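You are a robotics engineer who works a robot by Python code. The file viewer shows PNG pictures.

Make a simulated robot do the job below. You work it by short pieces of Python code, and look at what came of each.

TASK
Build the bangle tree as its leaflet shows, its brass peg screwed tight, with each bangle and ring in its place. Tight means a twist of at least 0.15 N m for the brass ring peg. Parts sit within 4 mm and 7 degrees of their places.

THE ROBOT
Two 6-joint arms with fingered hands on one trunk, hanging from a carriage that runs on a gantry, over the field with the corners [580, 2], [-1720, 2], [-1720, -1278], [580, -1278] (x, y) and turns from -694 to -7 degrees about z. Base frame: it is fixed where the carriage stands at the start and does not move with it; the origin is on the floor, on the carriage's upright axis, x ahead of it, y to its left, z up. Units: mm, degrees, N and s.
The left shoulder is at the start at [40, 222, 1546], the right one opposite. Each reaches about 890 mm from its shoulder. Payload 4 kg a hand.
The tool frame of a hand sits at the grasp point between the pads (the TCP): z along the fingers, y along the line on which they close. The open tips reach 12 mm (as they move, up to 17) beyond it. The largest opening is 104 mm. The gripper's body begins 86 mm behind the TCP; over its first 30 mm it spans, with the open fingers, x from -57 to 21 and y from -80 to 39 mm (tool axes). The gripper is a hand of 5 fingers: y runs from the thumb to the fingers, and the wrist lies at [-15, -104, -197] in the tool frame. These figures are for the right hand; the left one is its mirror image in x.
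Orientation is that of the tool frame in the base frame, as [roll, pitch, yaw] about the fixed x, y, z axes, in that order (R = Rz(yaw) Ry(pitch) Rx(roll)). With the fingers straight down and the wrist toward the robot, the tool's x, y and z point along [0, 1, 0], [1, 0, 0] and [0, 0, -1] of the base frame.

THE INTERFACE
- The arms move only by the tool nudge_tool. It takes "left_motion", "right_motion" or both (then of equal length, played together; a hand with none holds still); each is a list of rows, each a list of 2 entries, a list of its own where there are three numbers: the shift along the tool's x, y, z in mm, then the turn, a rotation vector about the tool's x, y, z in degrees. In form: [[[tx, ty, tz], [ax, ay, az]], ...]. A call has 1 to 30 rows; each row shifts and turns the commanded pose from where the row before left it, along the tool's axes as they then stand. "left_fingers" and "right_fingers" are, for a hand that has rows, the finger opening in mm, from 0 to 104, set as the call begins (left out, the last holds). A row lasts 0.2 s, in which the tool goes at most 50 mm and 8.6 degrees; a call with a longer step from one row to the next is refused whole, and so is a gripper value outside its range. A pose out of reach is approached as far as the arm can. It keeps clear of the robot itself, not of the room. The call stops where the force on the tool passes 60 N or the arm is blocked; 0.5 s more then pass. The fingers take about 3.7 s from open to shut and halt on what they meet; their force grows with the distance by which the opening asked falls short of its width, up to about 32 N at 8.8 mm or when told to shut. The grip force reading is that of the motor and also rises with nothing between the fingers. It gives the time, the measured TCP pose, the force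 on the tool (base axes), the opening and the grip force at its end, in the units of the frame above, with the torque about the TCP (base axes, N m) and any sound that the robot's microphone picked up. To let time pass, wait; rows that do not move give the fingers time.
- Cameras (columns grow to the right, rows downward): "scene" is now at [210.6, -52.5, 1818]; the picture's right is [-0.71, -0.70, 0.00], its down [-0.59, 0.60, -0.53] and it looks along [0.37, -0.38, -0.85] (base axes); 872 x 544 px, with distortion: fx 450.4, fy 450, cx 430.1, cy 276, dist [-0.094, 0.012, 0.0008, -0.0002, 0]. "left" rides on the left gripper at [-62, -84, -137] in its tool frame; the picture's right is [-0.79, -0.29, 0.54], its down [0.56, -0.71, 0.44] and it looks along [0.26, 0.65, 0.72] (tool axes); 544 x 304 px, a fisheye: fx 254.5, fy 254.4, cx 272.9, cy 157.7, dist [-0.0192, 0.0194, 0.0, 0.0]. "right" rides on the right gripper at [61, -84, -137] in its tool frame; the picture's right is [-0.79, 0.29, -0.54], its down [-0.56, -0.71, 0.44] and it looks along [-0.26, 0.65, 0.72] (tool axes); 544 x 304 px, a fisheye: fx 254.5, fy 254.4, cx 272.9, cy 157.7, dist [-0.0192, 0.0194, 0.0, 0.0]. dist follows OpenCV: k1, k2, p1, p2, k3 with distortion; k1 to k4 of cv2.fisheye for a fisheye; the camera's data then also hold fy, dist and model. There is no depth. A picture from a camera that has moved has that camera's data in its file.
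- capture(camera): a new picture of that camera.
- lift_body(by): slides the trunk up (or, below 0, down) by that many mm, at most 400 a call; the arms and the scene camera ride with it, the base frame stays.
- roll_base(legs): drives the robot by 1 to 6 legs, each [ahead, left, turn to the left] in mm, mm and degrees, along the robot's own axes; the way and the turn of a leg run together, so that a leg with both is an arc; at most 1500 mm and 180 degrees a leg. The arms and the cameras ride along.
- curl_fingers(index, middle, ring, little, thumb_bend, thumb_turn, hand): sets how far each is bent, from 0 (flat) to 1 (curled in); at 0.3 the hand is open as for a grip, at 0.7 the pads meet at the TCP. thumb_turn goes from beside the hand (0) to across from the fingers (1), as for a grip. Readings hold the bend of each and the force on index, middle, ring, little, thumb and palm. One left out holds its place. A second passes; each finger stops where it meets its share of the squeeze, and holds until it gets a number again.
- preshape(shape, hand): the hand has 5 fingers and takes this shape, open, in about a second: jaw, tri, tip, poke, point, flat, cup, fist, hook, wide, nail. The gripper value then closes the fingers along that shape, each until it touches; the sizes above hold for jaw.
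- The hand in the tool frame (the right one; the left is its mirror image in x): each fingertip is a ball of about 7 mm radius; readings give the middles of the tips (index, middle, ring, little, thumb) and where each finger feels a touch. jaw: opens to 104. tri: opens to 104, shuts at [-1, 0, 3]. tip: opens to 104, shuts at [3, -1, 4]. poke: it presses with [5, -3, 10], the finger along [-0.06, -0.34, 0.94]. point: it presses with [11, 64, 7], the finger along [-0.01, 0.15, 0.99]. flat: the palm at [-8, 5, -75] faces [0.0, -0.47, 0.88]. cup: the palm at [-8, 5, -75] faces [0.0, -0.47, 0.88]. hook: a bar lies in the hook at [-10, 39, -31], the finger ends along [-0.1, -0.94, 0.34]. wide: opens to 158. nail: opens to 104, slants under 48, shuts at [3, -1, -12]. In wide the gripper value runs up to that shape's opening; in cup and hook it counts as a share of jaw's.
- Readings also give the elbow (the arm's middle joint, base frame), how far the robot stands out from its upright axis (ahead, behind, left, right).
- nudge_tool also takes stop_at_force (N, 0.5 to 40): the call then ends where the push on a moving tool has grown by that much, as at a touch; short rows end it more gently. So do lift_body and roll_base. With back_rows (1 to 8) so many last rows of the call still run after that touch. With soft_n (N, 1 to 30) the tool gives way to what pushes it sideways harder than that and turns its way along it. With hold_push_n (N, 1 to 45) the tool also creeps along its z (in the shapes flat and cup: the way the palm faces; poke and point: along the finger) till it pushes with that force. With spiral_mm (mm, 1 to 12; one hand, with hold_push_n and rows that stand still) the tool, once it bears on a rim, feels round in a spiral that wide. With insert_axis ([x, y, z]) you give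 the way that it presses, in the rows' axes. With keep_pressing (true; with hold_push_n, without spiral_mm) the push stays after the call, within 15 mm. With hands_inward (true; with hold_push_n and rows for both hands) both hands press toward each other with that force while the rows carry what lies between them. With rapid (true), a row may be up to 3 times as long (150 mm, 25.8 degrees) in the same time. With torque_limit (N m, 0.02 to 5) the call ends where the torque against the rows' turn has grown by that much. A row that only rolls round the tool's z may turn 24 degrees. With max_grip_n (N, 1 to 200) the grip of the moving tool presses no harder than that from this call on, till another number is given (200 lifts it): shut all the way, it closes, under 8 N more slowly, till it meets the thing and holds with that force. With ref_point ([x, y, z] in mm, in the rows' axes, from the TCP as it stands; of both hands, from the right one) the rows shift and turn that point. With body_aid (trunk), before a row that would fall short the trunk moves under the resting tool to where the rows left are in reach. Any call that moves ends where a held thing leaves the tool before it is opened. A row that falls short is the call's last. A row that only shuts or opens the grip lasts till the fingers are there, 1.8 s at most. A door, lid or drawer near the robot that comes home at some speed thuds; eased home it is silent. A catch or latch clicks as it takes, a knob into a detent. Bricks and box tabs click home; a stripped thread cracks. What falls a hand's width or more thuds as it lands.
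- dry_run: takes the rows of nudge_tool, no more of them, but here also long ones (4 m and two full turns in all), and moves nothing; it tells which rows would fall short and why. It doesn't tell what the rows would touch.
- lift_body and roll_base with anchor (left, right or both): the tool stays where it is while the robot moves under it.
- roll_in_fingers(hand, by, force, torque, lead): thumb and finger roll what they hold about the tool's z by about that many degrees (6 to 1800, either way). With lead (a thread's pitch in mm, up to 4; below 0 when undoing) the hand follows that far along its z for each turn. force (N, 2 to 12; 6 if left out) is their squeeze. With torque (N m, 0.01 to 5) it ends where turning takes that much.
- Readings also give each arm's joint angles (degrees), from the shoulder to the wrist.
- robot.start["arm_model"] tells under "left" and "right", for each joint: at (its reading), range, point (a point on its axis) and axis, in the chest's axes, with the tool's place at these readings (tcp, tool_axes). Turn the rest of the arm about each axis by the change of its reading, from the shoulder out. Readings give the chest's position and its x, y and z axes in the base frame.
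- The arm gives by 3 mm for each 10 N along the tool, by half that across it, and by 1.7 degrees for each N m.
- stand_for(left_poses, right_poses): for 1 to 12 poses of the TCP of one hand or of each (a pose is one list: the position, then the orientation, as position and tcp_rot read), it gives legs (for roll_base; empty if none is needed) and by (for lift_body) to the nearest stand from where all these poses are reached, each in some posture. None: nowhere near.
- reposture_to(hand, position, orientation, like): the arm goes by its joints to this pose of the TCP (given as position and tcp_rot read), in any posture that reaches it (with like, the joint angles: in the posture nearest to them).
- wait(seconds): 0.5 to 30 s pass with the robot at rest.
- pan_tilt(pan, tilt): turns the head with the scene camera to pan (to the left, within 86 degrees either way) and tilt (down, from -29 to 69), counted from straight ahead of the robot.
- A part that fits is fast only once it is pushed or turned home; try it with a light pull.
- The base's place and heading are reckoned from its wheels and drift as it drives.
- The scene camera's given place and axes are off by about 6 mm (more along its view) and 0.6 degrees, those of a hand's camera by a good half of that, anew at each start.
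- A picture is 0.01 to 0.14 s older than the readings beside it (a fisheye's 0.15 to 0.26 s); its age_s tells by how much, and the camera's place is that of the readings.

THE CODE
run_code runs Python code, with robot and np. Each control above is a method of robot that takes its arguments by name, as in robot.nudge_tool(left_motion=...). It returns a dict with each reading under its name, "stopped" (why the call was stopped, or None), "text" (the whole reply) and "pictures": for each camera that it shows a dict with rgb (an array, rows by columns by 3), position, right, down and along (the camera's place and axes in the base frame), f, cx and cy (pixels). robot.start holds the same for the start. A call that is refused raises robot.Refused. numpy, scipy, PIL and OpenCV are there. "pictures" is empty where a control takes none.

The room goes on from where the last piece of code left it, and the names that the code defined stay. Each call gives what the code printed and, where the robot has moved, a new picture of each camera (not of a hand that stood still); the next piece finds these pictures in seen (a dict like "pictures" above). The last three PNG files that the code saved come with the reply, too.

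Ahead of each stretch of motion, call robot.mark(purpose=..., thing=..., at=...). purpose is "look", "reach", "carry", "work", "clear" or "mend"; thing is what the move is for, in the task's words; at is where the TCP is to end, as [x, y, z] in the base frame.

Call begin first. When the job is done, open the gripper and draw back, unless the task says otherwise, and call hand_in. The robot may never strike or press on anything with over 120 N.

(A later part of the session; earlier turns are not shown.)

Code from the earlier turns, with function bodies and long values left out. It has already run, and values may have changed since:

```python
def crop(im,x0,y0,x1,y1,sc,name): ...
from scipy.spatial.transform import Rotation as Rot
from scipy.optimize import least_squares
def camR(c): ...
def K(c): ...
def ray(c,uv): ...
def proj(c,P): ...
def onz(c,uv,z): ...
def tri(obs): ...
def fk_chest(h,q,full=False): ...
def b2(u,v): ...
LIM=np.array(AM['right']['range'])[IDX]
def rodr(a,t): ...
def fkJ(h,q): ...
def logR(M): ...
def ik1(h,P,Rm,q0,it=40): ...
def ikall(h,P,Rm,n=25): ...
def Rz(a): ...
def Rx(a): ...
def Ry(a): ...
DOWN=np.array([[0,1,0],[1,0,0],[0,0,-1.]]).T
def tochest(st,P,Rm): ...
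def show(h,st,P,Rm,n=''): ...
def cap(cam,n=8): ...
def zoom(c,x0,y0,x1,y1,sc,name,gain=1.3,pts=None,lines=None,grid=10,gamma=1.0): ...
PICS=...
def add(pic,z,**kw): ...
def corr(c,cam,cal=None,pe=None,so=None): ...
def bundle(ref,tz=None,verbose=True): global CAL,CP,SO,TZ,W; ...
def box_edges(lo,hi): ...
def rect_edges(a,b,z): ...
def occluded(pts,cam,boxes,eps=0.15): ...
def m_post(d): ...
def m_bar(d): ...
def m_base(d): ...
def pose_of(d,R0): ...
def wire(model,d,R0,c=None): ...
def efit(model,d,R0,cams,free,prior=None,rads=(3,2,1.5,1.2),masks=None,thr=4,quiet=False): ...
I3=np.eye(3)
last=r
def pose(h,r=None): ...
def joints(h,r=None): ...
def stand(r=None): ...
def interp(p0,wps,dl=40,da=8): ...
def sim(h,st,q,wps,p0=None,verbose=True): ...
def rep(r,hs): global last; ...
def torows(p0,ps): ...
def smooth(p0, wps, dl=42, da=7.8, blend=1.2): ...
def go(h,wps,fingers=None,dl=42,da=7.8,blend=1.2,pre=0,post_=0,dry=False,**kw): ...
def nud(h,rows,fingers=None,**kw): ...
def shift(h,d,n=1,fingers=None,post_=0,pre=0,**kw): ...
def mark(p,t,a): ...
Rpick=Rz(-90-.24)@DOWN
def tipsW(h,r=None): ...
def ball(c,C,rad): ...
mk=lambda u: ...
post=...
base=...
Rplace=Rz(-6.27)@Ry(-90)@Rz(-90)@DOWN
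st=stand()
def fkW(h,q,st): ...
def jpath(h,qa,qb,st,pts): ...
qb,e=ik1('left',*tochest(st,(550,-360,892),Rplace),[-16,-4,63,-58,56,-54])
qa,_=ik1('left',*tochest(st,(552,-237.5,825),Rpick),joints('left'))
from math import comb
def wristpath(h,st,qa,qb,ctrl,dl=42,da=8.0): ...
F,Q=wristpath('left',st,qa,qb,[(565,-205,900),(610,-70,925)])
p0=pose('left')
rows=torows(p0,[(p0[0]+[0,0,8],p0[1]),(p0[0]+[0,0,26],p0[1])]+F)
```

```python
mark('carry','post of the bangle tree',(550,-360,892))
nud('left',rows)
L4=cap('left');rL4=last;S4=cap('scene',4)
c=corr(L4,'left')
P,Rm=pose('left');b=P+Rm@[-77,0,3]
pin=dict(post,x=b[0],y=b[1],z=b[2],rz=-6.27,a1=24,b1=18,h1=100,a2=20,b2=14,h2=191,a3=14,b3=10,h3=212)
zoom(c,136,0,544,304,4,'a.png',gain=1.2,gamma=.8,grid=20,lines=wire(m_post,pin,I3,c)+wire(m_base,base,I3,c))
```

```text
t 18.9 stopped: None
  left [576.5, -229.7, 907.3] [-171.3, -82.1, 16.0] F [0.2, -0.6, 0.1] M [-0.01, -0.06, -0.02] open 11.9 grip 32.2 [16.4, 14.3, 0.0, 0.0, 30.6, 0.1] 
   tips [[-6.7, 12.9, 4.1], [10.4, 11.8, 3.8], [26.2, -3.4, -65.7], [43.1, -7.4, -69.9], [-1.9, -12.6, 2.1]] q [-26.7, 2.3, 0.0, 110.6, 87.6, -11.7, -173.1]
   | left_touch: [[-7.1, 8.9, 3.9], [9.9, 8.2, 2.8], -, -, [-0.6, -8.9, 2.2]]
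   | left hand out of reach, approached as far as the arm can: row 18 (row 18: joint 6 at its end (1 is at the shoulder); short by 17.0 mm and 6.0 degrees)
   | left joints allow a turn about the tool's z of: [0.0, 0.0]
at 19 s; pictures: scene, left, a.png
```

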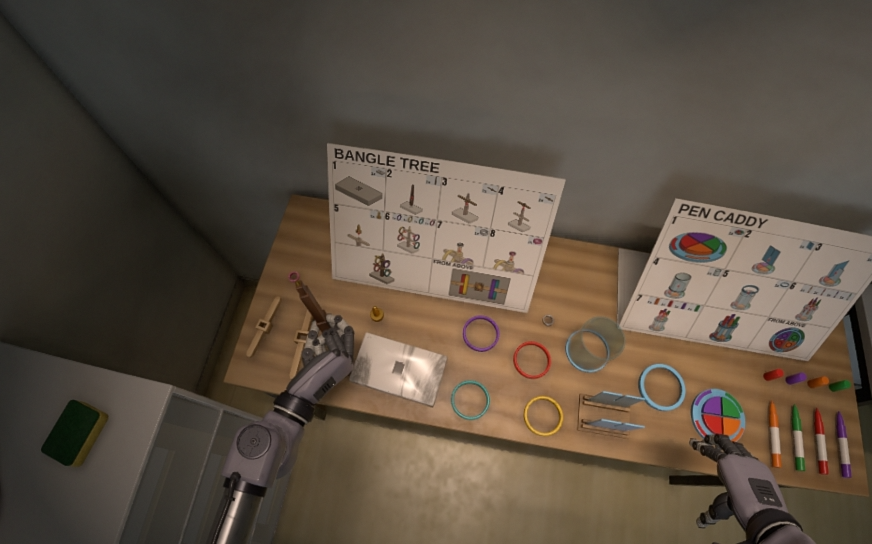

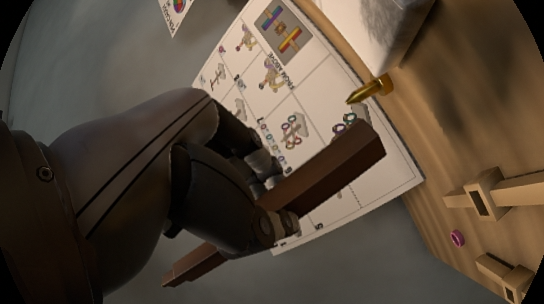

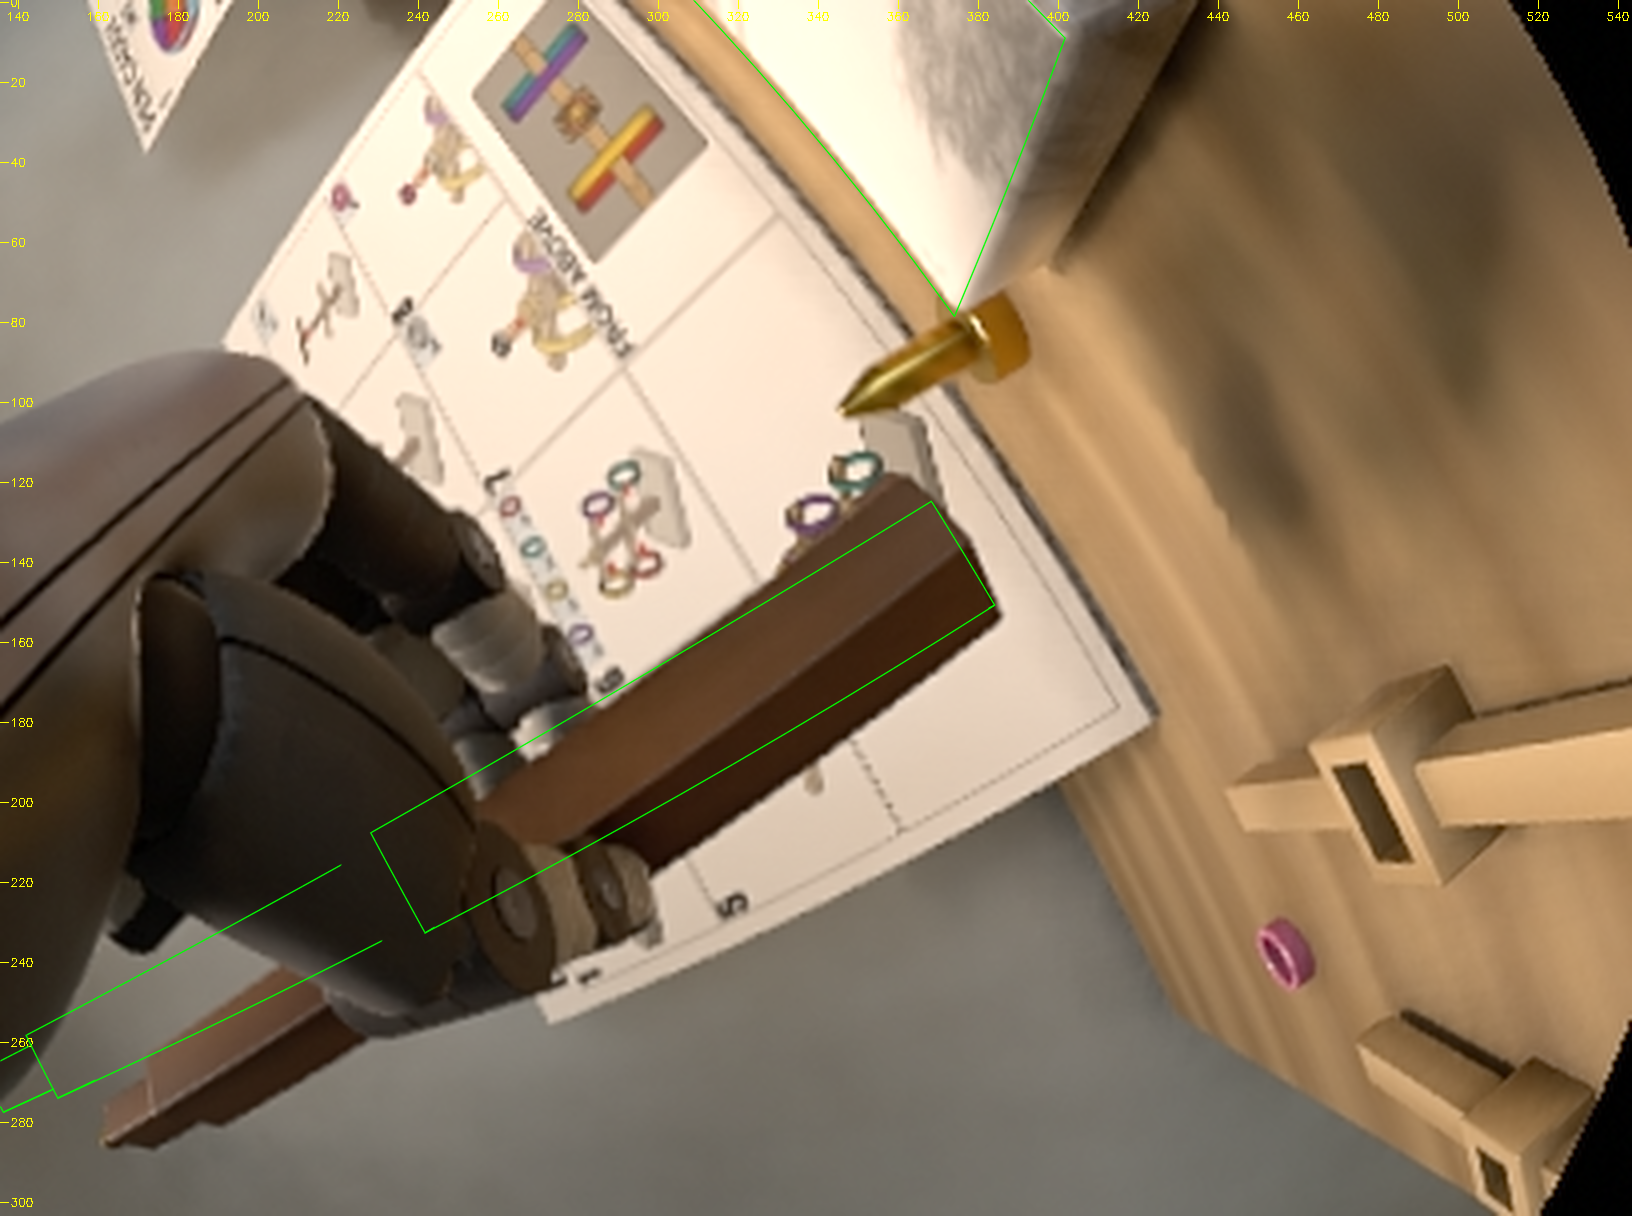

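```python
zl4=zoom(c,136,0,544,304,4,'a.png')
PICS['L4']=(L4,'left',1)
add('L4',zl4,leafBL=(1157,715),leafTL=(549,1026),cTL=(145,155),gTL=(595,263),gBL=(709,143),gTR=(472,93),pegtip=(838,412),pink=(1286,953),Lhub=(1374,814),Shub=(1493,1177),bFL=(955,316),bNL=(1064,36))
bundle(1,verbose=False)
def toolcam(c,h,r):
    c=corr(c,h);P,Rm=pose(h,r);Rc=Rm.T@camR(c);c.update(position=Rm.T@(c['position']-P),right=Rc[:,0],down=Rc[:,1],along=Rc[:,2]);return c
RP0=Rplace.T@Rz(-6.27)
tc=toolcam(L4,'left',rL4);print(tc['position'])
pt=dict(pin,x=-77,y=4,z=3,rx=0,ry=0,rz=-3)
mkp=lambda u:((u[:,0]>300)|((u[:,1]>259)&(u[:,0]<222)))
pt=efit(m_post,pt,RP0,[tc],['x','y','z','rx','ry','rz'],rads=(5,3,2,1.5,1.2),masks=[mkp])
zoom(tc,150,100,400,300,6,'a.png',gain=1.2,gamma=.8,lines=wire(m_post,pt,RP0,tc))
def toolfor(d,R0,Pw,Rw):
    p,rr=pose_of(d,R0);Rt=Rw@rr.T;return np.array(Pw,float)-Rt@p,Rt
T=toolfor(pt,RP0,(550.1,-360.3,812),Rz(-6.27));print(T)
qb,e=ik1('left',*tochest(st,*T),qb);print(qb,e)
jpath('left',joints('left'),qb,st,[(-78,0,0),(145,0,0),(-62,-84,-137)])
```

```text
cal {'scene': array([ 9.71,  0.95,  8.7 ,  0.02, -0.08, -0.2 , -0.12, -0.46, -0.5 ]), 'left': array([-1.12,  0.69, -1.65, -0.02, -0.04,  0.21,  0.01,  0.25, -0.72]), 'right': array([-0.7 , -0.25, -0.6 , -0.18, -0.05,  0.12, -0.11,  0.04, -0.05])} 
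stands {0: array([ 1.83,  0.37, -0.07])} table 762.4013775598049 +- 1.2767235326439794
S0 rms 0.32 [ 0.   -0.05  0.11 -0.02  0.01 -0.06] [('pButtR', [-0.0, -1.1]), ('gTL', [-0.1, -1.3])]
R0 rms 0.42 [ 0.2   0.25  0.56  0.06 -0.06 -0.03] [('pegtip', [1.3, -0.9]), ('pButtR', [1.0, -0.2])]
L0 rms 0.30 [-0.13 -0.18 -0.15  0.11  0.05  0.11] []
S1 rms 0.24 [ 0.02 -0.36 -0.27  0.03 -0.02  0.03] []
R1 rms 0.12 [-0.25 -0.06 -0.58 -0.13  0.04  0.07] []
L1 rms 0.29 [-0.31  0.57 -0.16  0.13  0.03  0.06] [('bNL', [1.1, 0.2])]
L2 rms 0.39 [-0.    0.67  0.64 -0.08 -0.11 -0.09] [('bNL', [-1.8, -0.0])]
L4 rms 0.26 [ 0.49 -0.86 -0.13 -0.18  0.02 -0.01] []
[ -61.17  -86.44 -136.59]
{'x': -80.41, 'y': 3.89, 'z': 4.84, 'rx': 2.51, 'ry': -0.17, 'rz': -3.65} n [320] mad 0.19
(array([ 545.12, -360.78,  892.49]), array([[-0.01, -0.15,  0.99],
       [-0.06, -0.99, -0.15],
       [ 1.  , -0.06,  0.  ]]))
[-20.53  -3.09  76.8  -66.51  52.53 -45.02] 6.777100879303285e-07
[ 575. -230.  907.] [[565.0, -233.0, 830.0], [594.0, -225.0, 1051.0], [409.0, -213.0, 866.0]] wrist [ 356. -217.  951.]
[ 569. -179.  879.] [[554.0, -178.0, 803.0], [596.0, -179.0, 1022.0], [399.0, -183.0, 849.0]] wrist [ 353. -200.  936.]
[ 564. -137.  877.] [[550.0, -133.0, 800.0], [590.0, -145.0, 1019.0], [396.0, -158.0, 843.0]] wrist [ 351. -186.  928.]
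[ 564. -116.  892.] [[555.0, -108.0, 815.0], [580.0, -131.0, 1036.0], [400.0, -142.0, 845.0]] wrist [ 351. -176.  925.]
[ 570. -121.  916.] [[569.0, -109.0, 839.0], [571.0, -143.0, 1059.0], [411.0, -138.0, 852.0]] wrist [ 352. -174.  924.]
[ 578. -154.  935.] [[585.0, -140.0, 859.0], [564.0, -178.0, 1078.0], [424.0, -149.0, 858.0]] wrist [ 356. -178.  925.]
[ 582. -210.  941.] [[594.0, -199.0, 865.0], [559.0, -231.0, 1083.0], [435.0, -174.0, 860.0]] wrist [ 360. -189.  925.]
[ 574. -284.  928.] [[584.0, -276.0, 851.0], [554.0, -297.0, 1071.0], [436.0, -212.0, 853.0]] wrist [ 364. -206.  922.]
[ 545. -361.  892.] [[546.0, -356.0, 815.0], [544.0, -370.0, 1037.0], [423.0, -253.0, 836.0]] wrist [ 366. -229.  914.]
at 19 s; pictures: a.png
```

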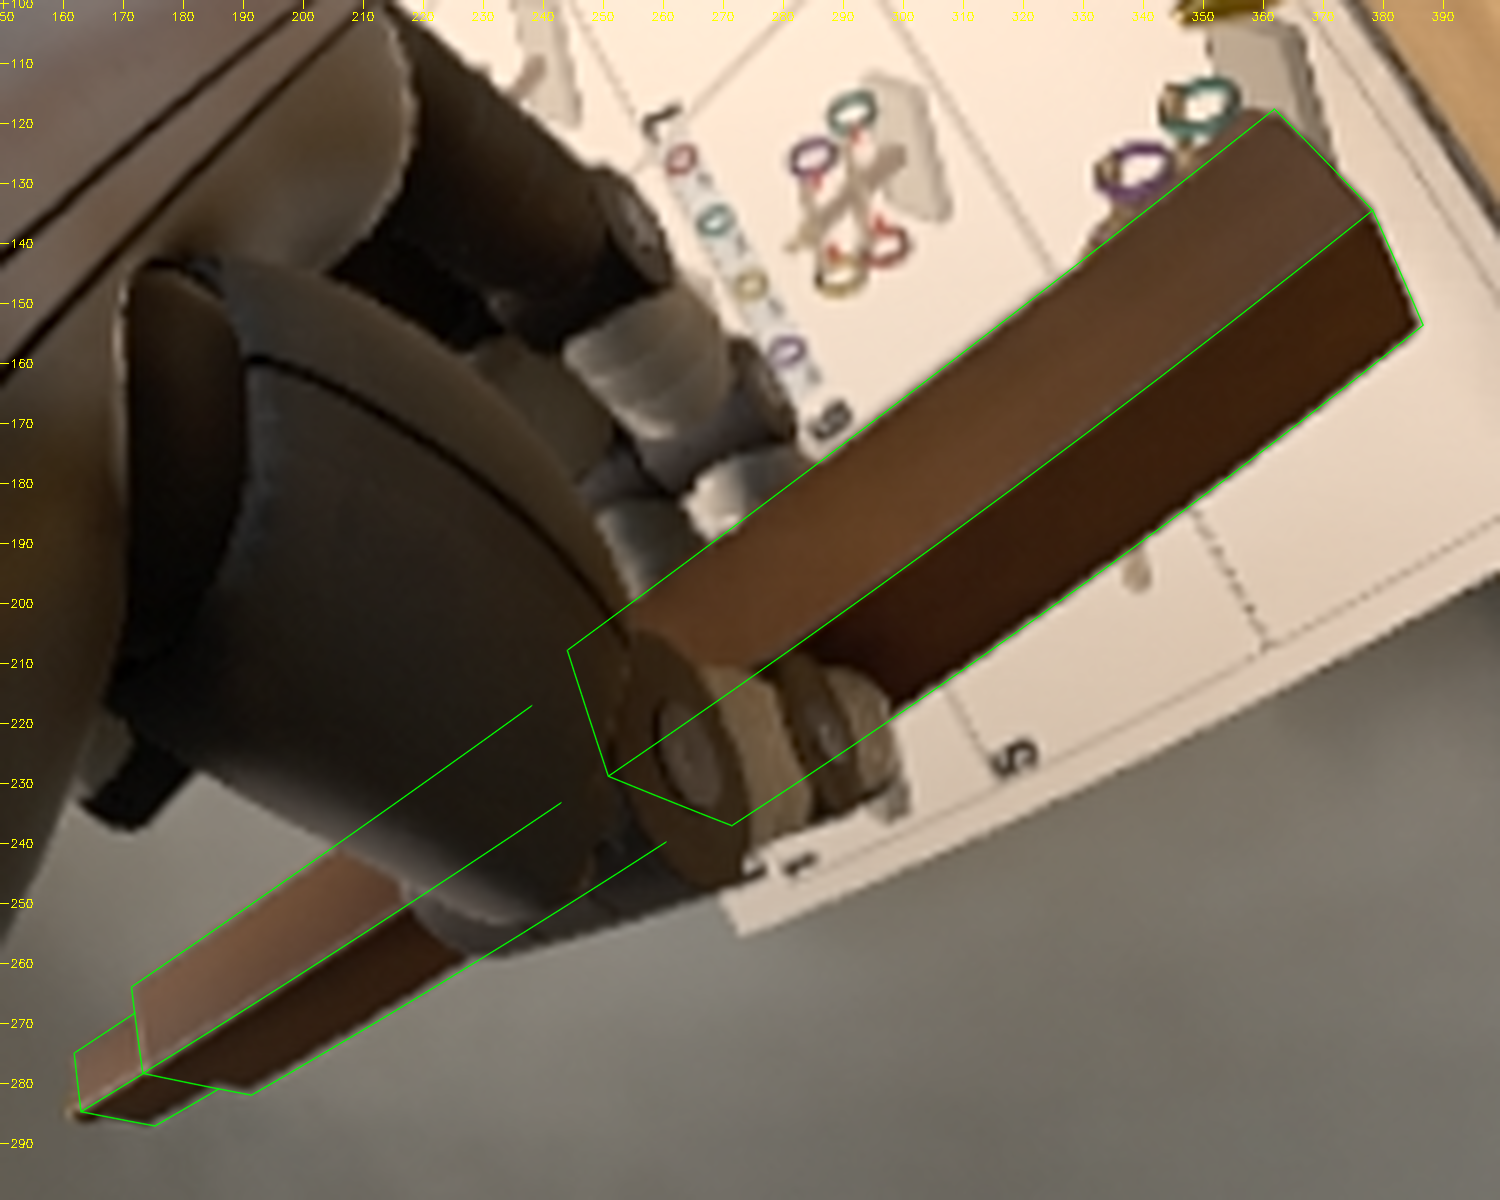

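```python
def q7(q): return [float(v) for v in (q[0],q[1],0,q[2],q[3],q[4],q[5])]
def repo(h,P,Rm,q):
    return rep(robot.reposture_to(hand=h,position=[float(v) for v in P],orientation=Rot.from_matrix(Rm).as_euler('xyz',degrees=True).tolist(),like=q7(q)),[h])
T=toolfor(pt,RP0,(550.1,-360.3,816),Rz(-6.27))
mark('carry','post of the bangle tree',T[0])
r=shift('left',[0,0,30],2)
if not r['stopped']: repo('left',*T,qb)
L5=cap('left');rL5=last;S5=cap('scene',4)
tc=toolcam(L5,'left',rL5)
pt=efit(m_post,pt,RP0,[tc],['x','y','z','rx','ry','rz'],rads=(5,3,2,1.5,1.2),masks=[mkp])
c=corr(L5,'left');P,Rm=pose('left')
zl5=zoom(c,136,0,544,304,4,'a.png',gain=1.1,gamma=.8,grid=20,lines=[w@Rm.T+P for w in wire(m_post,pt,RP0,tc)]+wire(m_base,base,I3,c))
```

```text
t 19.6 stopped: None
  left [576.6, -229.6, 936.2] [-171.1, -82.0, 15.5] F [0.2, -0.5, -0.4] M [-0.01, 0.02, 0.01] open 11.5 grip 32.2 [15.8, 14.2, 0.0, 0.0, 30.0, 0.0] 
   tips [[-6.7, 12.9, 4.1], [10.1, 12.6, 3.3], [26.2, -3.4, -65.7], [43.1, -7.4, -69.9], [-0.3, -13.3, 2.4]] q [-28.1, -1.3, 0.0, 116.3, 67.2, -14.5, -155.6]
   | left_touch: [[-6.2, 9.2, 4.1], [10.6, 8.9, 3.3], -, -, [-1.3, -9.1, 1.3]]
   | left joints allow a turn about the tool's z of: [20.0, 0.0]
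Traceback (most recent call last):
  File "code25", line 8, in <module>
    if not r['stopped']: repo('left',*T,qb)
                         ~~~~^^^^^^^^^^^^^^
  File "code25", line 4, in repo
    return rep(robot.reposture_to(hand=h,position=[float(v) for v in P],orientation=Rot.from_matrix(Rm).as_euler('xyz',degrees=True).tolist(),like=q7(q)),[h])
               ~~~~~~~~~~~~~~~~~~^^^^^^^^^^^^^^^^^^^^^^^^^^^^^^^^^^^^^^^^^^^^^^^^^^^^^^^^^^^^^^^^^^^^^^^^^^^^^^^^^^^^^^^^^^^^^^^^^^^^^^^^^^^^^^^^^^^^^^^^
Refused: it found no way there; nothing moved
at 20 s; pictures: scene, left
```

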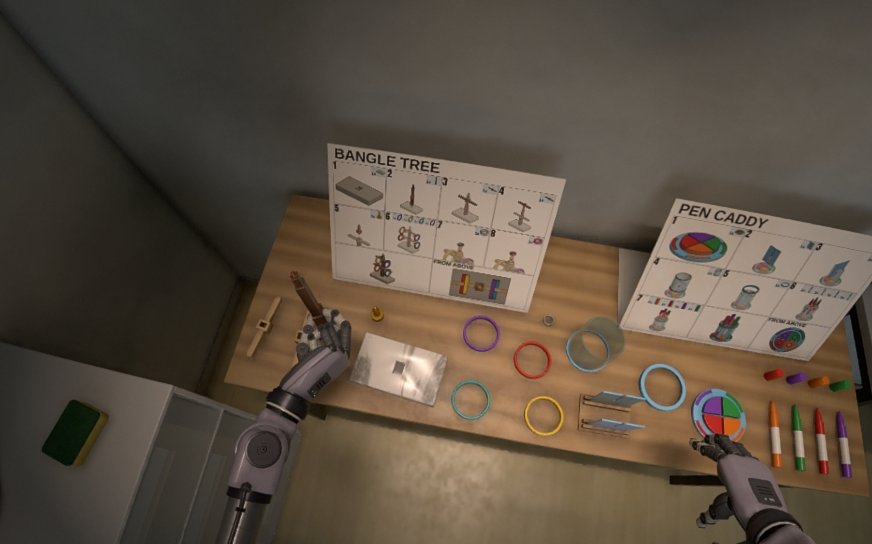

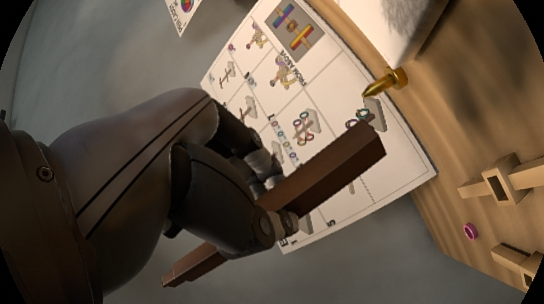

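```python
L4b=cap('left');rL4b=last
for Pm,Rm_ in [((550,-345,935),T[1]),((565,-290,940),Rz(12)@T[1]),((572,-255,940),Rz(20)@T[1])]:
    qm,e=ik1('left',*tochest(st,Pm,Rm_),qb);print(qm,e)
    jpath('left',joints('left'),qm,st,[(-78,0,0),(145,0,0),(-62,-84,-137)])
    try:
        repo('left',Pm,Rm_,qm);break
    except robot.Refused as ex: print(ex)
```

```text
[-22.79  -0.36  86.59 -69.55  50.13 -35.85] 0.00015350863291348742
[ 576. -229.  937.] [[565.0, -232.0, 859.0], [595.0, -224.0, 1080.0], [409.0, -212.0, 896.0]] wrist [ 357. -215.  981.]
[ 573. -180.  923.] [[561.0, -181.0, 846.0], [596.0, -179.0, 1066.0], [405.0, -184.0, 887.0]] wrist [ 356. -199.  973.]
[ 572. -144.  930.] [[563.0, -142.0, 852.0], [588.0, -149.0, 1074.0], [406.0, -162.0, 886.0]] wrist [ 355. -186.  969.]
[ 574. -129.  950.] [[571.0, -123.0, 872.0], [578.0, -139.0, 1094.0], [413.0, -149.0, 891.0]] wrist [ 356. -177.  968.]
[ 579. -137.  973.] [[584.0, -129.0, 895.0], [569.0, -152.0, 1117.0], [423.0, -146.0, 899.0]] wrist [ 358. -174.  969.]
[ 584. -169.  990.] [[596.0, -159.0, 913.0], [563.0, -185.0, 1132.0], [435.0, -156.0, 905.0]] wrist [ 362. -177.  970.]
[ 585. -219.  992.] [[600.0, -212.0, 916.0], [559.0, -233.0, 1134.0], [442.0, -178.0, 906.0]] wrist [ 365. -185.  969.]
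[ 576. -282.  974.] [[587.0, -277.0, 897.0], [555.0, -291.0, 1117.0], [441.0, -207.0, 897.0]] wrist [ 369. -197.  965.]
[ 550. -345.  935.] [[551.0, -340.0, 857.0], [549.0, -354.0, 1080.0], [428.0, -237.0, 878.0]] wrist [ 371. -213.  957.]
it found no way there; nothing moved
[-24.34   0.56  89.27 -59.83  39.89 -40.91] 2.525796302323239e-07
[ 576. -229.  937.] [[565.0, -232.0, 859.0], [595.0, -224.0, 1080.0], [409.0, -212.0, 896.0]] wrist [ 357. -215.  981.]
[ 572. -185.  921.] [[559.0, -186.0, 844.0], [596.0, -183.0, 1064.0], [403.0, -186.0, 887.0]] wrist [ 355. -199.  973.]
[ 569. -151.  923.] [[558.0, -150.0, 845.0], [590.0, -153.0, 1066.0], [402.0, -165.0, 884.0]] wrist [ 353. -186.  969.]
[ 570. -132.  936.] [[563.0, -128.0, 858.0], [583.0, -138.0, 1080.0], [406.0, -151.0, 887.0]] wrist [ 353. -177.  968.]
[ 573. -131.  954.] [[572.0, -125.0, 876.0], [575.0, -142.0, 1098.0], [413.0, -145.0, 893.0]] wrist [ 354. -172.  969.]
[ 578. -150.  969.] [[583.0, -143.0, 892.0], [571.0, -164.0, 1113.0], [421.0, -149.0, 898.0]] wrist [ 356. -172.  970.]
[ 582. -187.  975.] [[589.0, -180.0, 898.0], [568.0, -199.0, 1119.0], [428.0, -163.0, 900.0]] wrist [ 358. -177.  970.]
[ 579. -235.  966.] [[585.0, -230.0, 889.0], [567.0, -246.0, 1110.0], [430.0, -185.0, 896.0]] wrist [ 361. -186.  967.]
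[ 565. -290.  940.] [[565.0, -285.0, 862.0], [565.0, -299.0, 1085.0], [423.0, -210.0, 883.0]] wrist [ 362. -198.  962.]
it found no way there; nothing moved
[-24.88   0.36  90.46 -52.    33.46 -46.74] 1.0733732025212935e-06
[ 576. -229.  937.] [[565.0, -232.0, 859.0], [595.0, -224.0, 1080.0], [409.0, -212.0, 896.0]] wrist [ 357. -215.  981.]
[ 572. -189.  920.] [[558.0, -190.0, 843.0], [596.0, -186.0, 1063.0], [403.0, -188.0, 886.0]] wrist [ 354. -200.  973.]
[ 568. -156.  918.] [[555.0, -156.0, 841.0], [592.0, -157.0, 1061.0], [400.0, -169.0, 883.0]] wrist [ 353. -188.  969.]
[ 568. -136.  926.] [[558.0, -134.0, 849.0], [586.0, -140.0, 1070.0], [402.0, -154.0, 884.0]] wrist [ 352. -178.  967.]
[ 570. -131.  940.] [[565.0, -126.0, 862.0], [580.0, -139.0, 1084.0], [407.0, -147.0, 888.0]] wrist [ 352. -173.  967.]
[ 574. -142.  953.] [[574.0, -136.0, 875.0], [575.0, -153.0, 1098.0], [413.0, -148.0, 892.0]] wrist [ 353. -172.  968.]
[ 578. -169.  961.] [[581.0, -162.0, 883.0], [574.0, -180.0, 1105.0], [420.0, -157.0, 894.0]] wrist [ 355. -175.  968.]
[ 579. -208.  957.] [[582.0, -202.0, 879.0], [574.0, -218.0, 1102.0], [423.0, -174.0, 892.0]] wrist [ 357. -182.  966.]
[ 572. -255.  940.] [[571.0, -250.0, 862.0], [574.0, -264.0, 1085.0], [421.0, -196.0, 883.0]] wrist [ 358. -192.  962.]
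it found no way there; nothing moved
at 20 s; pictures: scene
```

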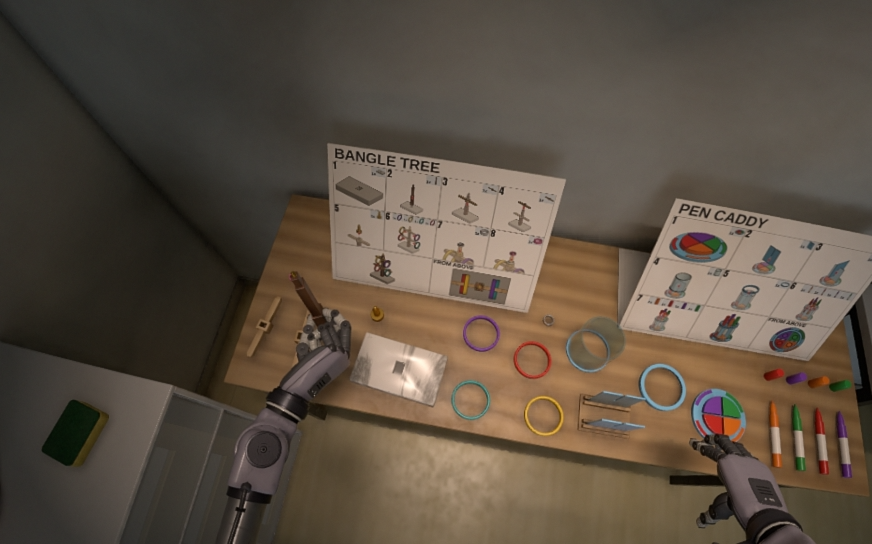

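```python
q0=joints('left')
for t in np.linspace(0,1,9):
    J=fkJ('left',q0+(qb-q0)*t)[2];print(round(np.linalg.det(J),3),np.linalg.svd(J)[1][-1].round(3))
Tin=toolfor(pt,RP0,(550.1,-360.3,767),Rz(-6.27))
for X in (147,100):
 for Y in (-520,-580,-640):
  for Z in (1396,1340,1280):
    s_=(X,Y,Z,0);q,e=ik1('left',*tochest(s_,*Tin),[-20,10,100,70,-50,-150]);print(s_,np.round(q),round(e,3))
```

```text
0.337 0.121
0.254 0.096
0.089 0.039
-0.151 0.079
-0.44 0.259
-0.739 0.355
-1.014 0.344
-1.244 0.337
-1.427 0.337
(147, -520, 1396, 0) [ -19.   12.   89.  118.  -48. -172.] 0.629
(147, -520, 1340, 0) [ -24.   14.  103.  112.  -43. -172.] 0.439
(147, -520, 1280, 0) [ -27.   17.  116.  104.  -38. -172.] 0.206
(147, -580, 1396, 0) [ -19.   21.   85.  128.  -50. -172.] 0.684
(147, -580, 1340, 0) [ -24.   25.   99.  127.  -43. -172.] 0.542
(147, -580, 1280, 0) [ -28.   31.  112.  126.  -35. -172.] 0.396
(147, -640, 1396, 0) [ -17.   28.   79.  137.  -55. -172.] 0.74
(147, -640, 1340, 0) [ -23.   34.   93.  140.  -47. -172.] 0.65
(147, -640, 1280, 0) [ -28.   43.  105.  147.  -37. -172.] 0.612
(100, -520, 1396, 0) [ -12.   11.   84.  115.  -49. -172.] 0.584
(100, -520, 1340, 0) [ -17.   13.   98.  108.  -44. -172.] 0.373
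(100, -520, 1280, 0) [ -20.   14.  111.   99.  -41. -172.] 0.121
(100, -580, 1396, 0) [ -11.   19.   80.  124.  -51. -172.] 0.629
(100, -580, 1340, 0) [ -16.   23.   94.  121.  -45. -172.] 0.457
(100, -580, 1280, 0) [ -20.   27.  107.  117.  -38. -172.] 0.261
(100, -640, 1396, 0) [  -9.   26.   73.  132.  -56. -172.] 0.68
(100, -640, 1340, 0) [ -15.   31.   88.  133.  -48. -172.] 0.55
(100, -640, 1280, 0) [ -19.   38.  101.  136.  -40. -172.] 0.441
at 20 s; pictures: none, as the robot has not moved
```

```python
done=False
for Pm,Rm_ in [T,((550,-345,935),T[1])]:
    try:
        rep(robot.reposture_to(hand='left',position=[float(v) for v in Pm],orientation=Rot.from_matrix(Rm_).as_euler('xyz',degrees=True).tolist()),['left']);done=True;break
    except robot.Refused as ex: print(ex)
if not done:
    print(Rot.from_matrix(T[1]).as_euler('xyz',degrees=True))
    print(robot.dry_run(left_motion=torows(pose('left'),[T]))['text'])
    for t in (.4,.5):
        qm=q0+(qb-q0)*t;qm[1]=-5;qm[2]+=3;Pm,Rm_,_=fkW('left',qm,st);print(qm,Pm,Rot.from_matrix(Rm_).as_euler('xyz',degrees=True),np.linalg.det(fkJ('left',qm)[2]))
        show('left',st,Pm,Rm_)
```

```text
it found no way there; nothing moved
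it found no way there; nothing moved
[-89.86 -86.35 -98.92]
left hand would fall short: row 1 (row 1: joint 6 at its end (1 is at the shoulder); short by 104.0 mm and 26.0 degrees; another posture of the arm reaches the last pose; with body_aid the robot looks for a place from which the rows are in reach)
left fingertips at the last pose, as now bent (base frame): [[548.0, -374.0, 889.0], [547.0, -375.0, 906.0], [481.0, -349.0, 924.0], [477.0, -346.0, 940.0], [550.0, -348.0, 896.0]]
[ -25.07   -5.    103.5    13.72   12.31 -111.37] [ 576.16 -143.5   949.72] [-51.52 -86.58 -86.25] -0.19614873197813376
 left [[-25, 15, 94, -148, -22, 71], [-25, -5, 104, 14, 12, -111]]
[ -24.32   -5.     99.55    0.35   19.01 -100.31] [ 580.26 -151.51  962.75] [ -15.42  -83.19 -124.69] -0.4239284923756725
 left [[-24, 16, 94, -156, -24, 76], [-24, -5, 100, 0, 19, -100]]
at 20 s; pictures: scene
```

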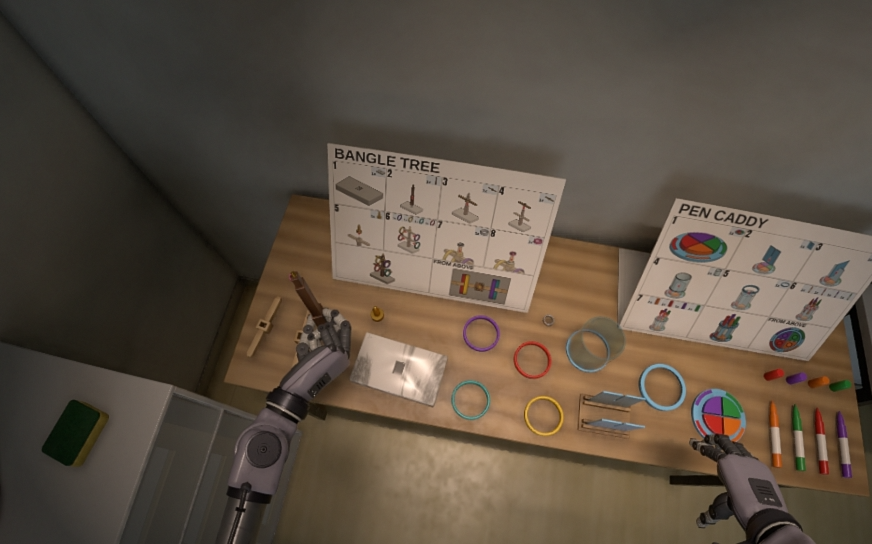

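```python
for t in (.6,.4):
    qm=q0+(qb-q0)*t;qm[1]=0;qm[2]+=2;Pm,Rm_,_=fkW('left',qm,st);print(qm,Pm)
    try:
        repo('left',Pm,Rm_,qm);break
    except robot.Refused as ex: print(ex)
```

```text
[-23.56   0.    94.6  -13.03  25.72 -89.25] [ 586.05 -155.1   969.57]
it found no way there; nothing moved
[ -25.07    0.    102.5    13.72   12.31 -111.37] [ 577.67 -122.95  948.61]
it found no way there; nothing moved
at 20 s; pictures: scene
```

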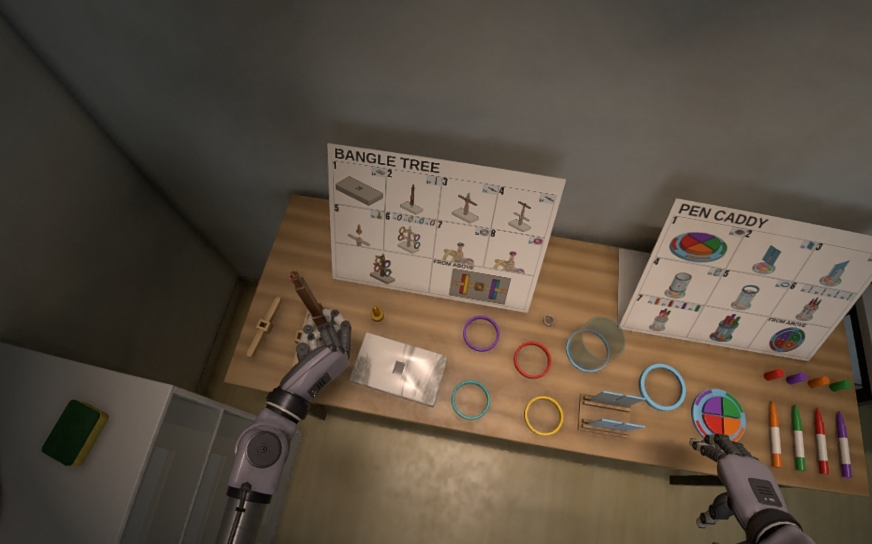

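```python
for X in (147,100,60):
 for Y in (-456,-490):
  for Z in (1240,1210,1180,1150):
    s_=(X,Y,Z,0.2);o=[]
    for TT in (Tin,T):
        q,e=ik1('left',*tochest(s_,*TT),[-20,0,110,70,-50,-150]);o+=[np.round(q),round(e,3)]
    print(s_,*o)
for Z in (1300,1240,1210,1180):
    print(Z,ik1('right',*tochest((147,-456,Z,0.2),*pose('right')),joints('right')))
print(robot.stand_for(left_poses=[list(map(float,np.r_[TT[0],Rot.from_matrix(TT[1]).as_euler('xyz',degrees=True)])) for TT in (T,Tin)])['text'])
```

```text
(147, -456, 1240, 0.2) [ -29.   -2.  125.   79.  -48. -172.] 0.0 [ -29.   -5.  134.   70.  -52. -162.] 0.0
(147, -456, 1210, 0.2) [ -29.   -4.  131.   74.  -50. -166.] 0.0 [ -29.   -8.  139.   66.  -56. -157.] 0.0
(147, -456, 1180, 0.2) [ -29.   -6.  136.   69.  -53. -160.] 0.0 [ -28.  -10.  144.   61.  -60. -152.] 0.0
(147, -456, 1150, 0.2) [ -29.   -8.  141.   64.  -57. -155.] 0.0 [ -26.  -14.  144.   57.  -65. -148.] 0.142
(147, -490, 1240, 0.2) [ -29.    8.  125.   87.  -42. -171.] 0.0 [ -30.    7.  134.   78.  -44. -159.] 0.0
(147, -490, 1210, 0.2) [ -29.    8.  131.   81.  -43. -164.] 0.0 [ -29.    6.  139.   72.  -46. -153.] 0.0
(147, -490, 1180, 0.2) [ -30.    7.  136.   75.  -44. -157.] 0.0 [ -29.    5.  144.   67.  -48. -146.] 0.0
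(147, -490, 1150, 0.2) [ -29.    6.  141.   70.  -47. -150.] 0.0 [ -27.    4.  144.   62.  -52. -140.] 0.147
(100, -456, 1240, 0.2) [ -21.   -2.  120.   76.  -48. -168.] 0.0 [ -21.   -5.  129.   68.  -53. -158.] 0.0
(100, -456, 1210, 0.2) [ -21.   -4.  126.   71.  -51. -162.] 0.0 [ -20.   -7.  134.   63.  -56. -153.] 0.0
(100, -456, 1180, 0.2) [ -21.   -6.  131.   66.  -54. -156.] 0.0 [ -19.  -10.  138.   59.  -60. -148.] 0.0
(100, -456, 1150, 0.2) [ -20.   -8.  135.   61.  -57. -151.] 0.0 [ -17.  -12.  142.   55.  -65. -144.] 0.0
(100, -490, 1240, 0.2) [ -21.    6.  120.   83.  -44. -167.] 0.0 [ -21.    5.  129.   74.  -46. -156.] 0.0
(100, -490, 1210, 0.2) [ -21.    6.  126.   78.  -45. -160.] 0.0 [ -21.    5.  134.   69.  -48. -149.] 0.0
(100, -490, 1180, 0.2) [ -21.    5.  131.   72.  -47. -153.] 0.0 [ -20.    4.  138.   65.  -51. -143.] 0.0
(100, -490, 1150, 0.2) [ -20.    4.  135.   67.  -49. -147.] 0.0 [ -18.    3.  142.   60.  -55. -137.] 0.0
(60, -456, 1240, 0.2) [ -14.   -3.  115.   74.  -49. -166.] 0.0 [ -14.   -5.  123.   66.  -53. -156.] 0.0
(60, -456, 1210, 0.2) [ -14.   -4.  120.   69.  -51. -160.] 0.0 [ -13.   -7.  128.   62.  -56. -151.] 0.0
(60, -456, 1180, 0.2) [ -14.   -6.  125.   64.  -54. -154.] 0.0 [ -12.   -9.  132.   57.  -59. -146.] 0.0
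(60, -456, 1150, 0.2) [ -13.   -7.  130.   60.  -57. -149.] 0.0 [ -10.  -11.  136.   54.  -64. -142.] 0.0
(60, -490, 1240, 0.2) [ -14.    5.  115.   81.  -45. -165.] 0.0 [ -14.    4.  123.   73.  -48. -154.] 0.0
(60, -490, 1210, 0.2) [ -14.    5.  120.   76.  -47. -158.] 0.0 [ -14.    4.  128.   68.  -50. -148.] 0.0
(60, -490, 1180, 0.2) [ -14.    4.  125.   71.  -48. -152.] 0.0 [ -12.    3.  132.   64.  -53. -142.] 0.0
(60, -490, 1150, 0.2) [ -13.    3.  130.   66.  -51. -146.] 0.0 [ -11.    2.  136.   60.  -56. -136.] 0.0
1300 (array([-55.65,  62.83, 135.5 ,   7.33, -36.91,  54.6 ]), np.float64(0.37432997051052813))
1240 (array([-48.63,  60.17, 144.  ,   5.63, -49.39,  54.6 ]), np.float64(0.40441825139007537))
1210 (array([-44.36,  62.12, 144.  ,   9.61, -58.06,  54.6 ]), np.float64(0.3987194516899577))
1180 (array([-35.83,  64.05, 144.  ,  30.39, -66.97,  45.02]), np.float64(0.525988992808884))
legs: []
by: -100.0
at 20 s; pictures: scene
```

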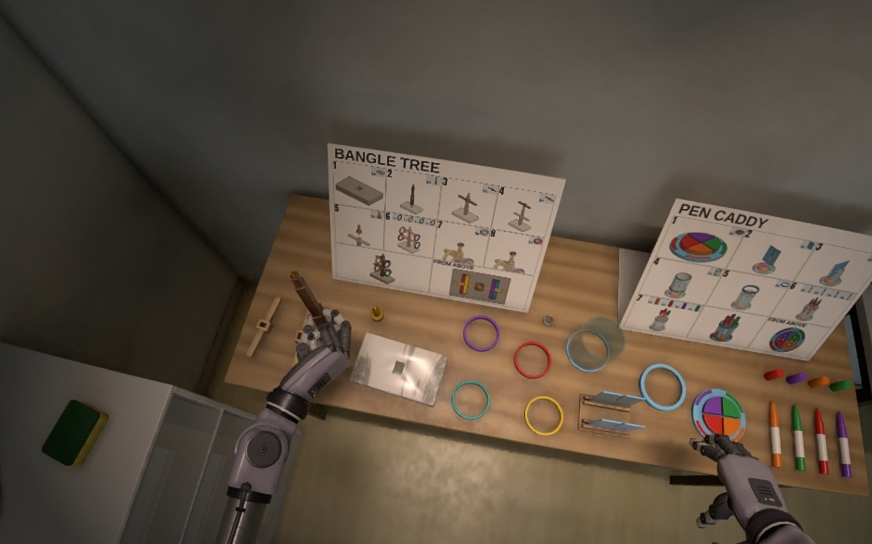

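```python
def frame(z,y):
    z=np.array(z,float);z/=np.linalg.norm(z);y=np.array(y,float);y-=z*(y@z);y/=np.linalg.norm(y);return np.array([np.cross(y,z),y,z]).T
def chk(h,s_,P,Rm,seed,n):
    q,e=ik1(h,*tochest(s_,P,Rm),seed);print('  ',n,np.round(q),'FAIL' if e>2e-3 else '', 'det %.2f'%np.linalg.det(fkJ(h,q)[2]))
for s_ in [(167,-541,1396,0),(147,-520,1396,0)]:
    print(s_)
    chk('left',s_,*T,qb,'T');chk('left',s_,*Tin,qb,'Tin')
    chk('left',s_,(577,-156,777),Rz(90)@DOWN,[10,0,70,-45,-90,90],'lbar')
    chk('left',s_,(585,-69,777),Rz(80)@DOWN,[10,0,70,-45,-90,90],'sbar')
    for z in (1010,870):chk('left',s_,(553,-330,z),Rz(-6)@DOWN,[0,0,100,0,-60,0],'place')
    chk('left',s_,(550,-360,1010),Rz(-20)@DOWN,[0,0,100,0,-60,0],'top')
    chk('left',s_,(656,-291,775),DOWN,[0,0,100,0,-60,0],'peg')
    chk('left',s_,(618,-618,770),Rz(-80)@DOWN,[10,0,70,45,-90,-90],'red')
    chk('left',s_,(513,-650,770),Rz(-80)@DOWN,[10,0,70,45,-90,-90],'yellow')
    for z in (950,850):
        chk('left',s_,(555,-315,z),Rz(-6)@frame((0,-1,0),(1,0,0)),[-10,20,90,90,-60,0],'hangL')
        chk('right',s_,(545,-405,z),Rz(-6)@frame((0,1,0),(1,0,0)),[-10,20,90,90,-60,0],'hangR')
    chk('right',s_,(655,-509,770),Rz(70)@DOWN,[10,0,70,45,-90,-90],'purple')
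    chk('right',s_,(519,-507,770),Rz(70)@DOWN,[10,0,70,45,-90,-90],'teal')
    chk('left',s_,(707,-94,770),Rz(10)@DOWN,[0,0,100,0,-60,0],'pink')
```

```text
(167, -541, 1396, 0)
   T [-24.   8.  79. -55.  55. -45.]  det -1.42
   Tin [-19.   7.  65. -53.  60. -53.]  det -1.58
   lbar [  5.   1.  69. -37. -76. 100.]  det 1.65
   sbar [  4.  12.  67. -27. -67.  90.]  det 1.46
   place [ -7. -18. 134.  -9. -89. -17.]  det 0.53
   place [-16. -11. 114.  -4. -61. -12.]  det 0.85
   top [ -6. -20. 134.  -3. -94. -30.]  det 0.53
   peg [  2.  -3.  78.  -3. -43.   1.]  det 1.10
   red [ 19. -23.  53.  12. -62. -78.] FAIL det 1.24
   yellow [ -3. -23.  76.  -0. -68. -84.] FAIL det 1.47
   hangL [ -8.  31.  81. 130. -65. -17.]  det 1.20
   hangR [-18. -23.  95.  75. -51. -18.] FAIL det -1.04
   hangL [  9.  23.  41. 124. -82. -36.]  det 0.82
   hangR [ -5. -16.  63. 104. -48. -44.]  det -0.94
   purple [ 21. -21.  53.  15. -59. -71.]  det -1.20
   teal [ -6. -23.  84.   7. -67. -78.] FAIL det -1.41
   pink [ 17.  17.  53.  17. -35.  -1.]  det 0.79
(147, -520, 1396, 0)
   T [-21.   5.  78. -59.  54. -44.]  det -1.43
   Tin [-16.   4.  64. -55.  59. -53.]  det -1.58
   lbar [  8.  -1.  64. -40. -76. 101.]  det 1.67
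   sbar [  7.   9.  64. -30. -67.  90.]  det 1.49
   place [ -4. -23. 130. -14. -87. -20.] FAIL det 0.60
   place [-12. -15. 110.  -7. -61. -13.]  det 0.91
   top [ -3. -23. 130.  -8. -92. -32.] FAIL det 0.61
   peg [  6.  -5.  73.  -7. -42.   2.]  det 1.09
   red [ 26. -23.  41.  13. -57. -77.] FAIL det 0.92
   yellow [  2. -23.  70.  -1. -65. -81.] FAIL det 1.45
   hangL [ -5.  28.  81. 125. -64. -14.]  det 1.21
   hangR [-15. -23.  94.  77. -50. -15.] FAIL det -1.03
   hangL [ 12.  20.  39. 121. -80. -36.]  det 0.77
   hangR [ -3. -14.  62. 105. -48. -42.]  det -0.94
   purple [ 25. -19.  48.  19. -58. -72.]  det -1.11
   teal [ -3. -23.  82.  10. -68. -77.] FAIL det -1.44
   pink [ 21.  14.  49.  13. -34.   1.]  det 0.74
at 20 s; pictures: none, as the robot has not moved
```

```python
q=joints('left')
for Y in range(-460,-611,-20):
    q,e=ik1('left',*tochest((147,Y,1396.6,.18),*pose('left')),q);print(Y,np.round(q),round(e,4),round(np.linalg.det(fkJ('left',q)[2]),2))
s_=(147,-600,1396,0)
chk('left',s_,*T,qb,'T');chk('left',s_,*Tin,qb,'Tin')
chk('left',s_,(577,-156,777),Rz(90)@DOWN,[10,0,70,-45,-90,90],'lbar')
chk('left',s_,(585,-69,777),Rz(80)@DOWN,[10,0,70,-45,-90,90],'sbar')
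for z in (1010,870):chk('left',s_,(553,-330,z),Rz(-6)@DOWN,[0,0,100,0,-60,0],'place')
chk('left',s_,(550,-360,1010),Rz(-20)@DOWN,[0,0,100,0,-60,0],'top')
```

```text
-460 [ -28.   -0.  116.   67.  -14. -155.] 0.0001 0.33
-480 [ -28.    4.  116.   70.  -12. -153.] 0.0 0.29
-500 [ -28.    9.  116.   73.  -10. -152.] 0.0 0.25
-520 [ -28.   13.  115.   78.   -8. -153.] 0.0001 0.19
-540 [ -29.   19.  114.   88.   -5. -158.] 0.0 0.1
-560 [ -29.   22.  114.   82.   -4. -150.] 0.0129 0.1
-580 [ -29.   25.  114.   81.   -3. -145.] 0.0485 0.08
-600 [ -30.   29.  114.   81.   -1. -142.] 0.0614 0.06
   T [-20.  15.  74. -49.  58. -44.]  det -1.44
   Tin [-14.  13.  59. -48.  64. -52.]  det -1.56
   lbar [  9.   7.  62. -31. -73.  99.]  det 1.57
   sbar [ 10.  17.  57. -22. -61.  88.]  det 1.28
   place [ -6.   4. 133.   6. -89.  -2.]  det 0.52
   place [-13.   2. 112.   6. -62.  -6.]  det 0.90
   top [ -5.   2. 133.  13. -92. -14.]  det 0.53
at 20 s; pictures: none, as the robot has not moved
```

```python
mark('carry','post of the bangle tree',T[0])
r=rep(robot.roll_base(legs=[[0,-65,0]],anchor='left'),['left'])
if not r['stopped']:
    r=rep(robot.roll_base(legs=[[0,-79,0]]),['left']);st=stand();print(st)
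    qb,e=ik1('left',*tochest(st,*T),qb);print(qb,e)
    jpath('left',joints('left'),qb,st,[(-78,0,0),(145,0,0),(-62,-84,-137)])
    lo=min(fkW('left',joints('left')+(qb-joints('left'))*t,st)[0][2] for t in np.linspace(0,1,20))
    if lo>888: repo('left',*T,qb)
```

```text
t 21.8 stopped: None
  left [576.4, -229.4, 936.1] [-172.4, -82.1, 17.1] F [-0.4, -0.2, -0.5] M [-0.04, 0.02, 0.01] open 11.5 grip 32.3 [15.9, 14.2, 0.0, 0.1, 30.1, 0.1] 
   tips [[-6.7, 12.9, 4.1], [10.1, 12.6, 3.3], [26.2, -3.4, -65.7], [43.1, -7.4, -69.9], [-0.3, -13.3, 2.4]] q [-28.6, 13.7, 0.0, 115.2, 78.7, -7.6, -153.5]
   | left_touch: [[-7.0, 8.7, 3.8], [9.9, 8.5, 3.0], -, -, [-1.2, -9.0, 1.4]]
t 23.2 stopped: None
  left [577.6, -308.9, 935.3] [-172.4, -82.1, 17.1] F [-0.1, 0.0, -0.1] M [-0.03, -0.01, 0.03] open 11.7 grip 31.8 [15.7, 16.5, 0.0, 0.0, 32.2, 0.1] 
   tips [[-7.0, 13.2, 3.6], [10.1, 12.6, 3.3], [26.2, -3.4, -65.7], [43.1, -7.4, -69.9], [1.0, -12.8, 1.6]] q [-28.6, 13.7, 0.0, 115.2, 78.7, -7.6, -153.5]
   | left_touch: [[-6.8, 8.3, 2.9], [10.0, 8.8, 2.8], -, -, [0.3, -9.1, 2.0]]
(148.8, -600.7, 1395.1, np.float64(0.18334586862300745))
[-20.22  15.35  74.25 -49.07  57.62 -44.29] 6.51833532340638e-06
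[ 577. -309.  935.] [[567.0, -312.0, 857.0], [596.0, -304.0, 1078.0], [411.0, -292.0, 894.0]] wrist [ 358. -295.  979.]
[ 576. -253.  921.] [[566.0, -253.0, 843.0], [596.0, -254.0, 1064.0], [409.0, -257.0, 881.0]] wrist [ 358. -273.  965.]
[ 576. -212.  925.] [[569.0, -208.0, 847.0], [588.0, -219.0, 1069.0], [411.0, -228.0, 875.0]] wrist [ 358. -253.  956.]
[ 577. -191.  940.] [[577.0, -183.0, 862.0], [577.0, -206.0, 1084.0], [418.0, -207.0, 876.0]] wrist [ 358. -238.  950.]
[ 580. -193.  956.] [[587.0, -182.0, 879.0], [567.0, -213.0, 1099.0], [427.0, -197.0, 878.0]] wrist [ 359. -227.  946.]
[ 584. -216.  965.] [[597.0, -205.0, 889.0], [560.0, -238.0, 1107.0], [436.0, -199.0, 879.0]] wrist [ 361. -221.  942.]
[ 583. -257.  960.] [[598.0, -247.0, 885.0], [555.0, -276.0, 1102.0], [441.0, -211.0, 874.0]] wrist [ 363. -220.  937.]
[ 572. -308.  937.] [[583.0, -302.0, 860.0], [550.0, -321.0, 1080.0], [438.0, -231.0, 861.0]] wrist [ 365. -223.  929.]
[ 545. -361.  896.] [[546.0, -356.0, 819.0], [544.0, -370.0, 1041.0], [423.0, -253.0, 840.0]] wrist [ 366. -229.  918.]
Traceback (most recent call last):
  File "code33", line 9, in <module>
    if lo>888: repo('left',*T,qb)
               ~~~~^^^^^^^^^^^^^^
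  File "code25", line 4, in repo
    return rep(robot.reposture_to(hand=h,position=[float(v) for v in P],orientation=Rot.from_matrix(Rm).as_euler('xyz',degrees=True).tolist(),like=q7(q)),[h])
               ~~~~~~~~~~~~~~~~~~^^^^^^^^^^^^^^^^^^^^^^^^^^^^^^^^^^^^^^^^^^^^^^^^^^^^^^^^^^^^^^^^^^^^^^^^^^^^^^^^^^^^^^^^^^^^^^^^^^^^^^^^^^^^^^^^^^^^^^^^
Refused: it found no way there; nothing moved
at 23 s; pictures: scene, right, left
```

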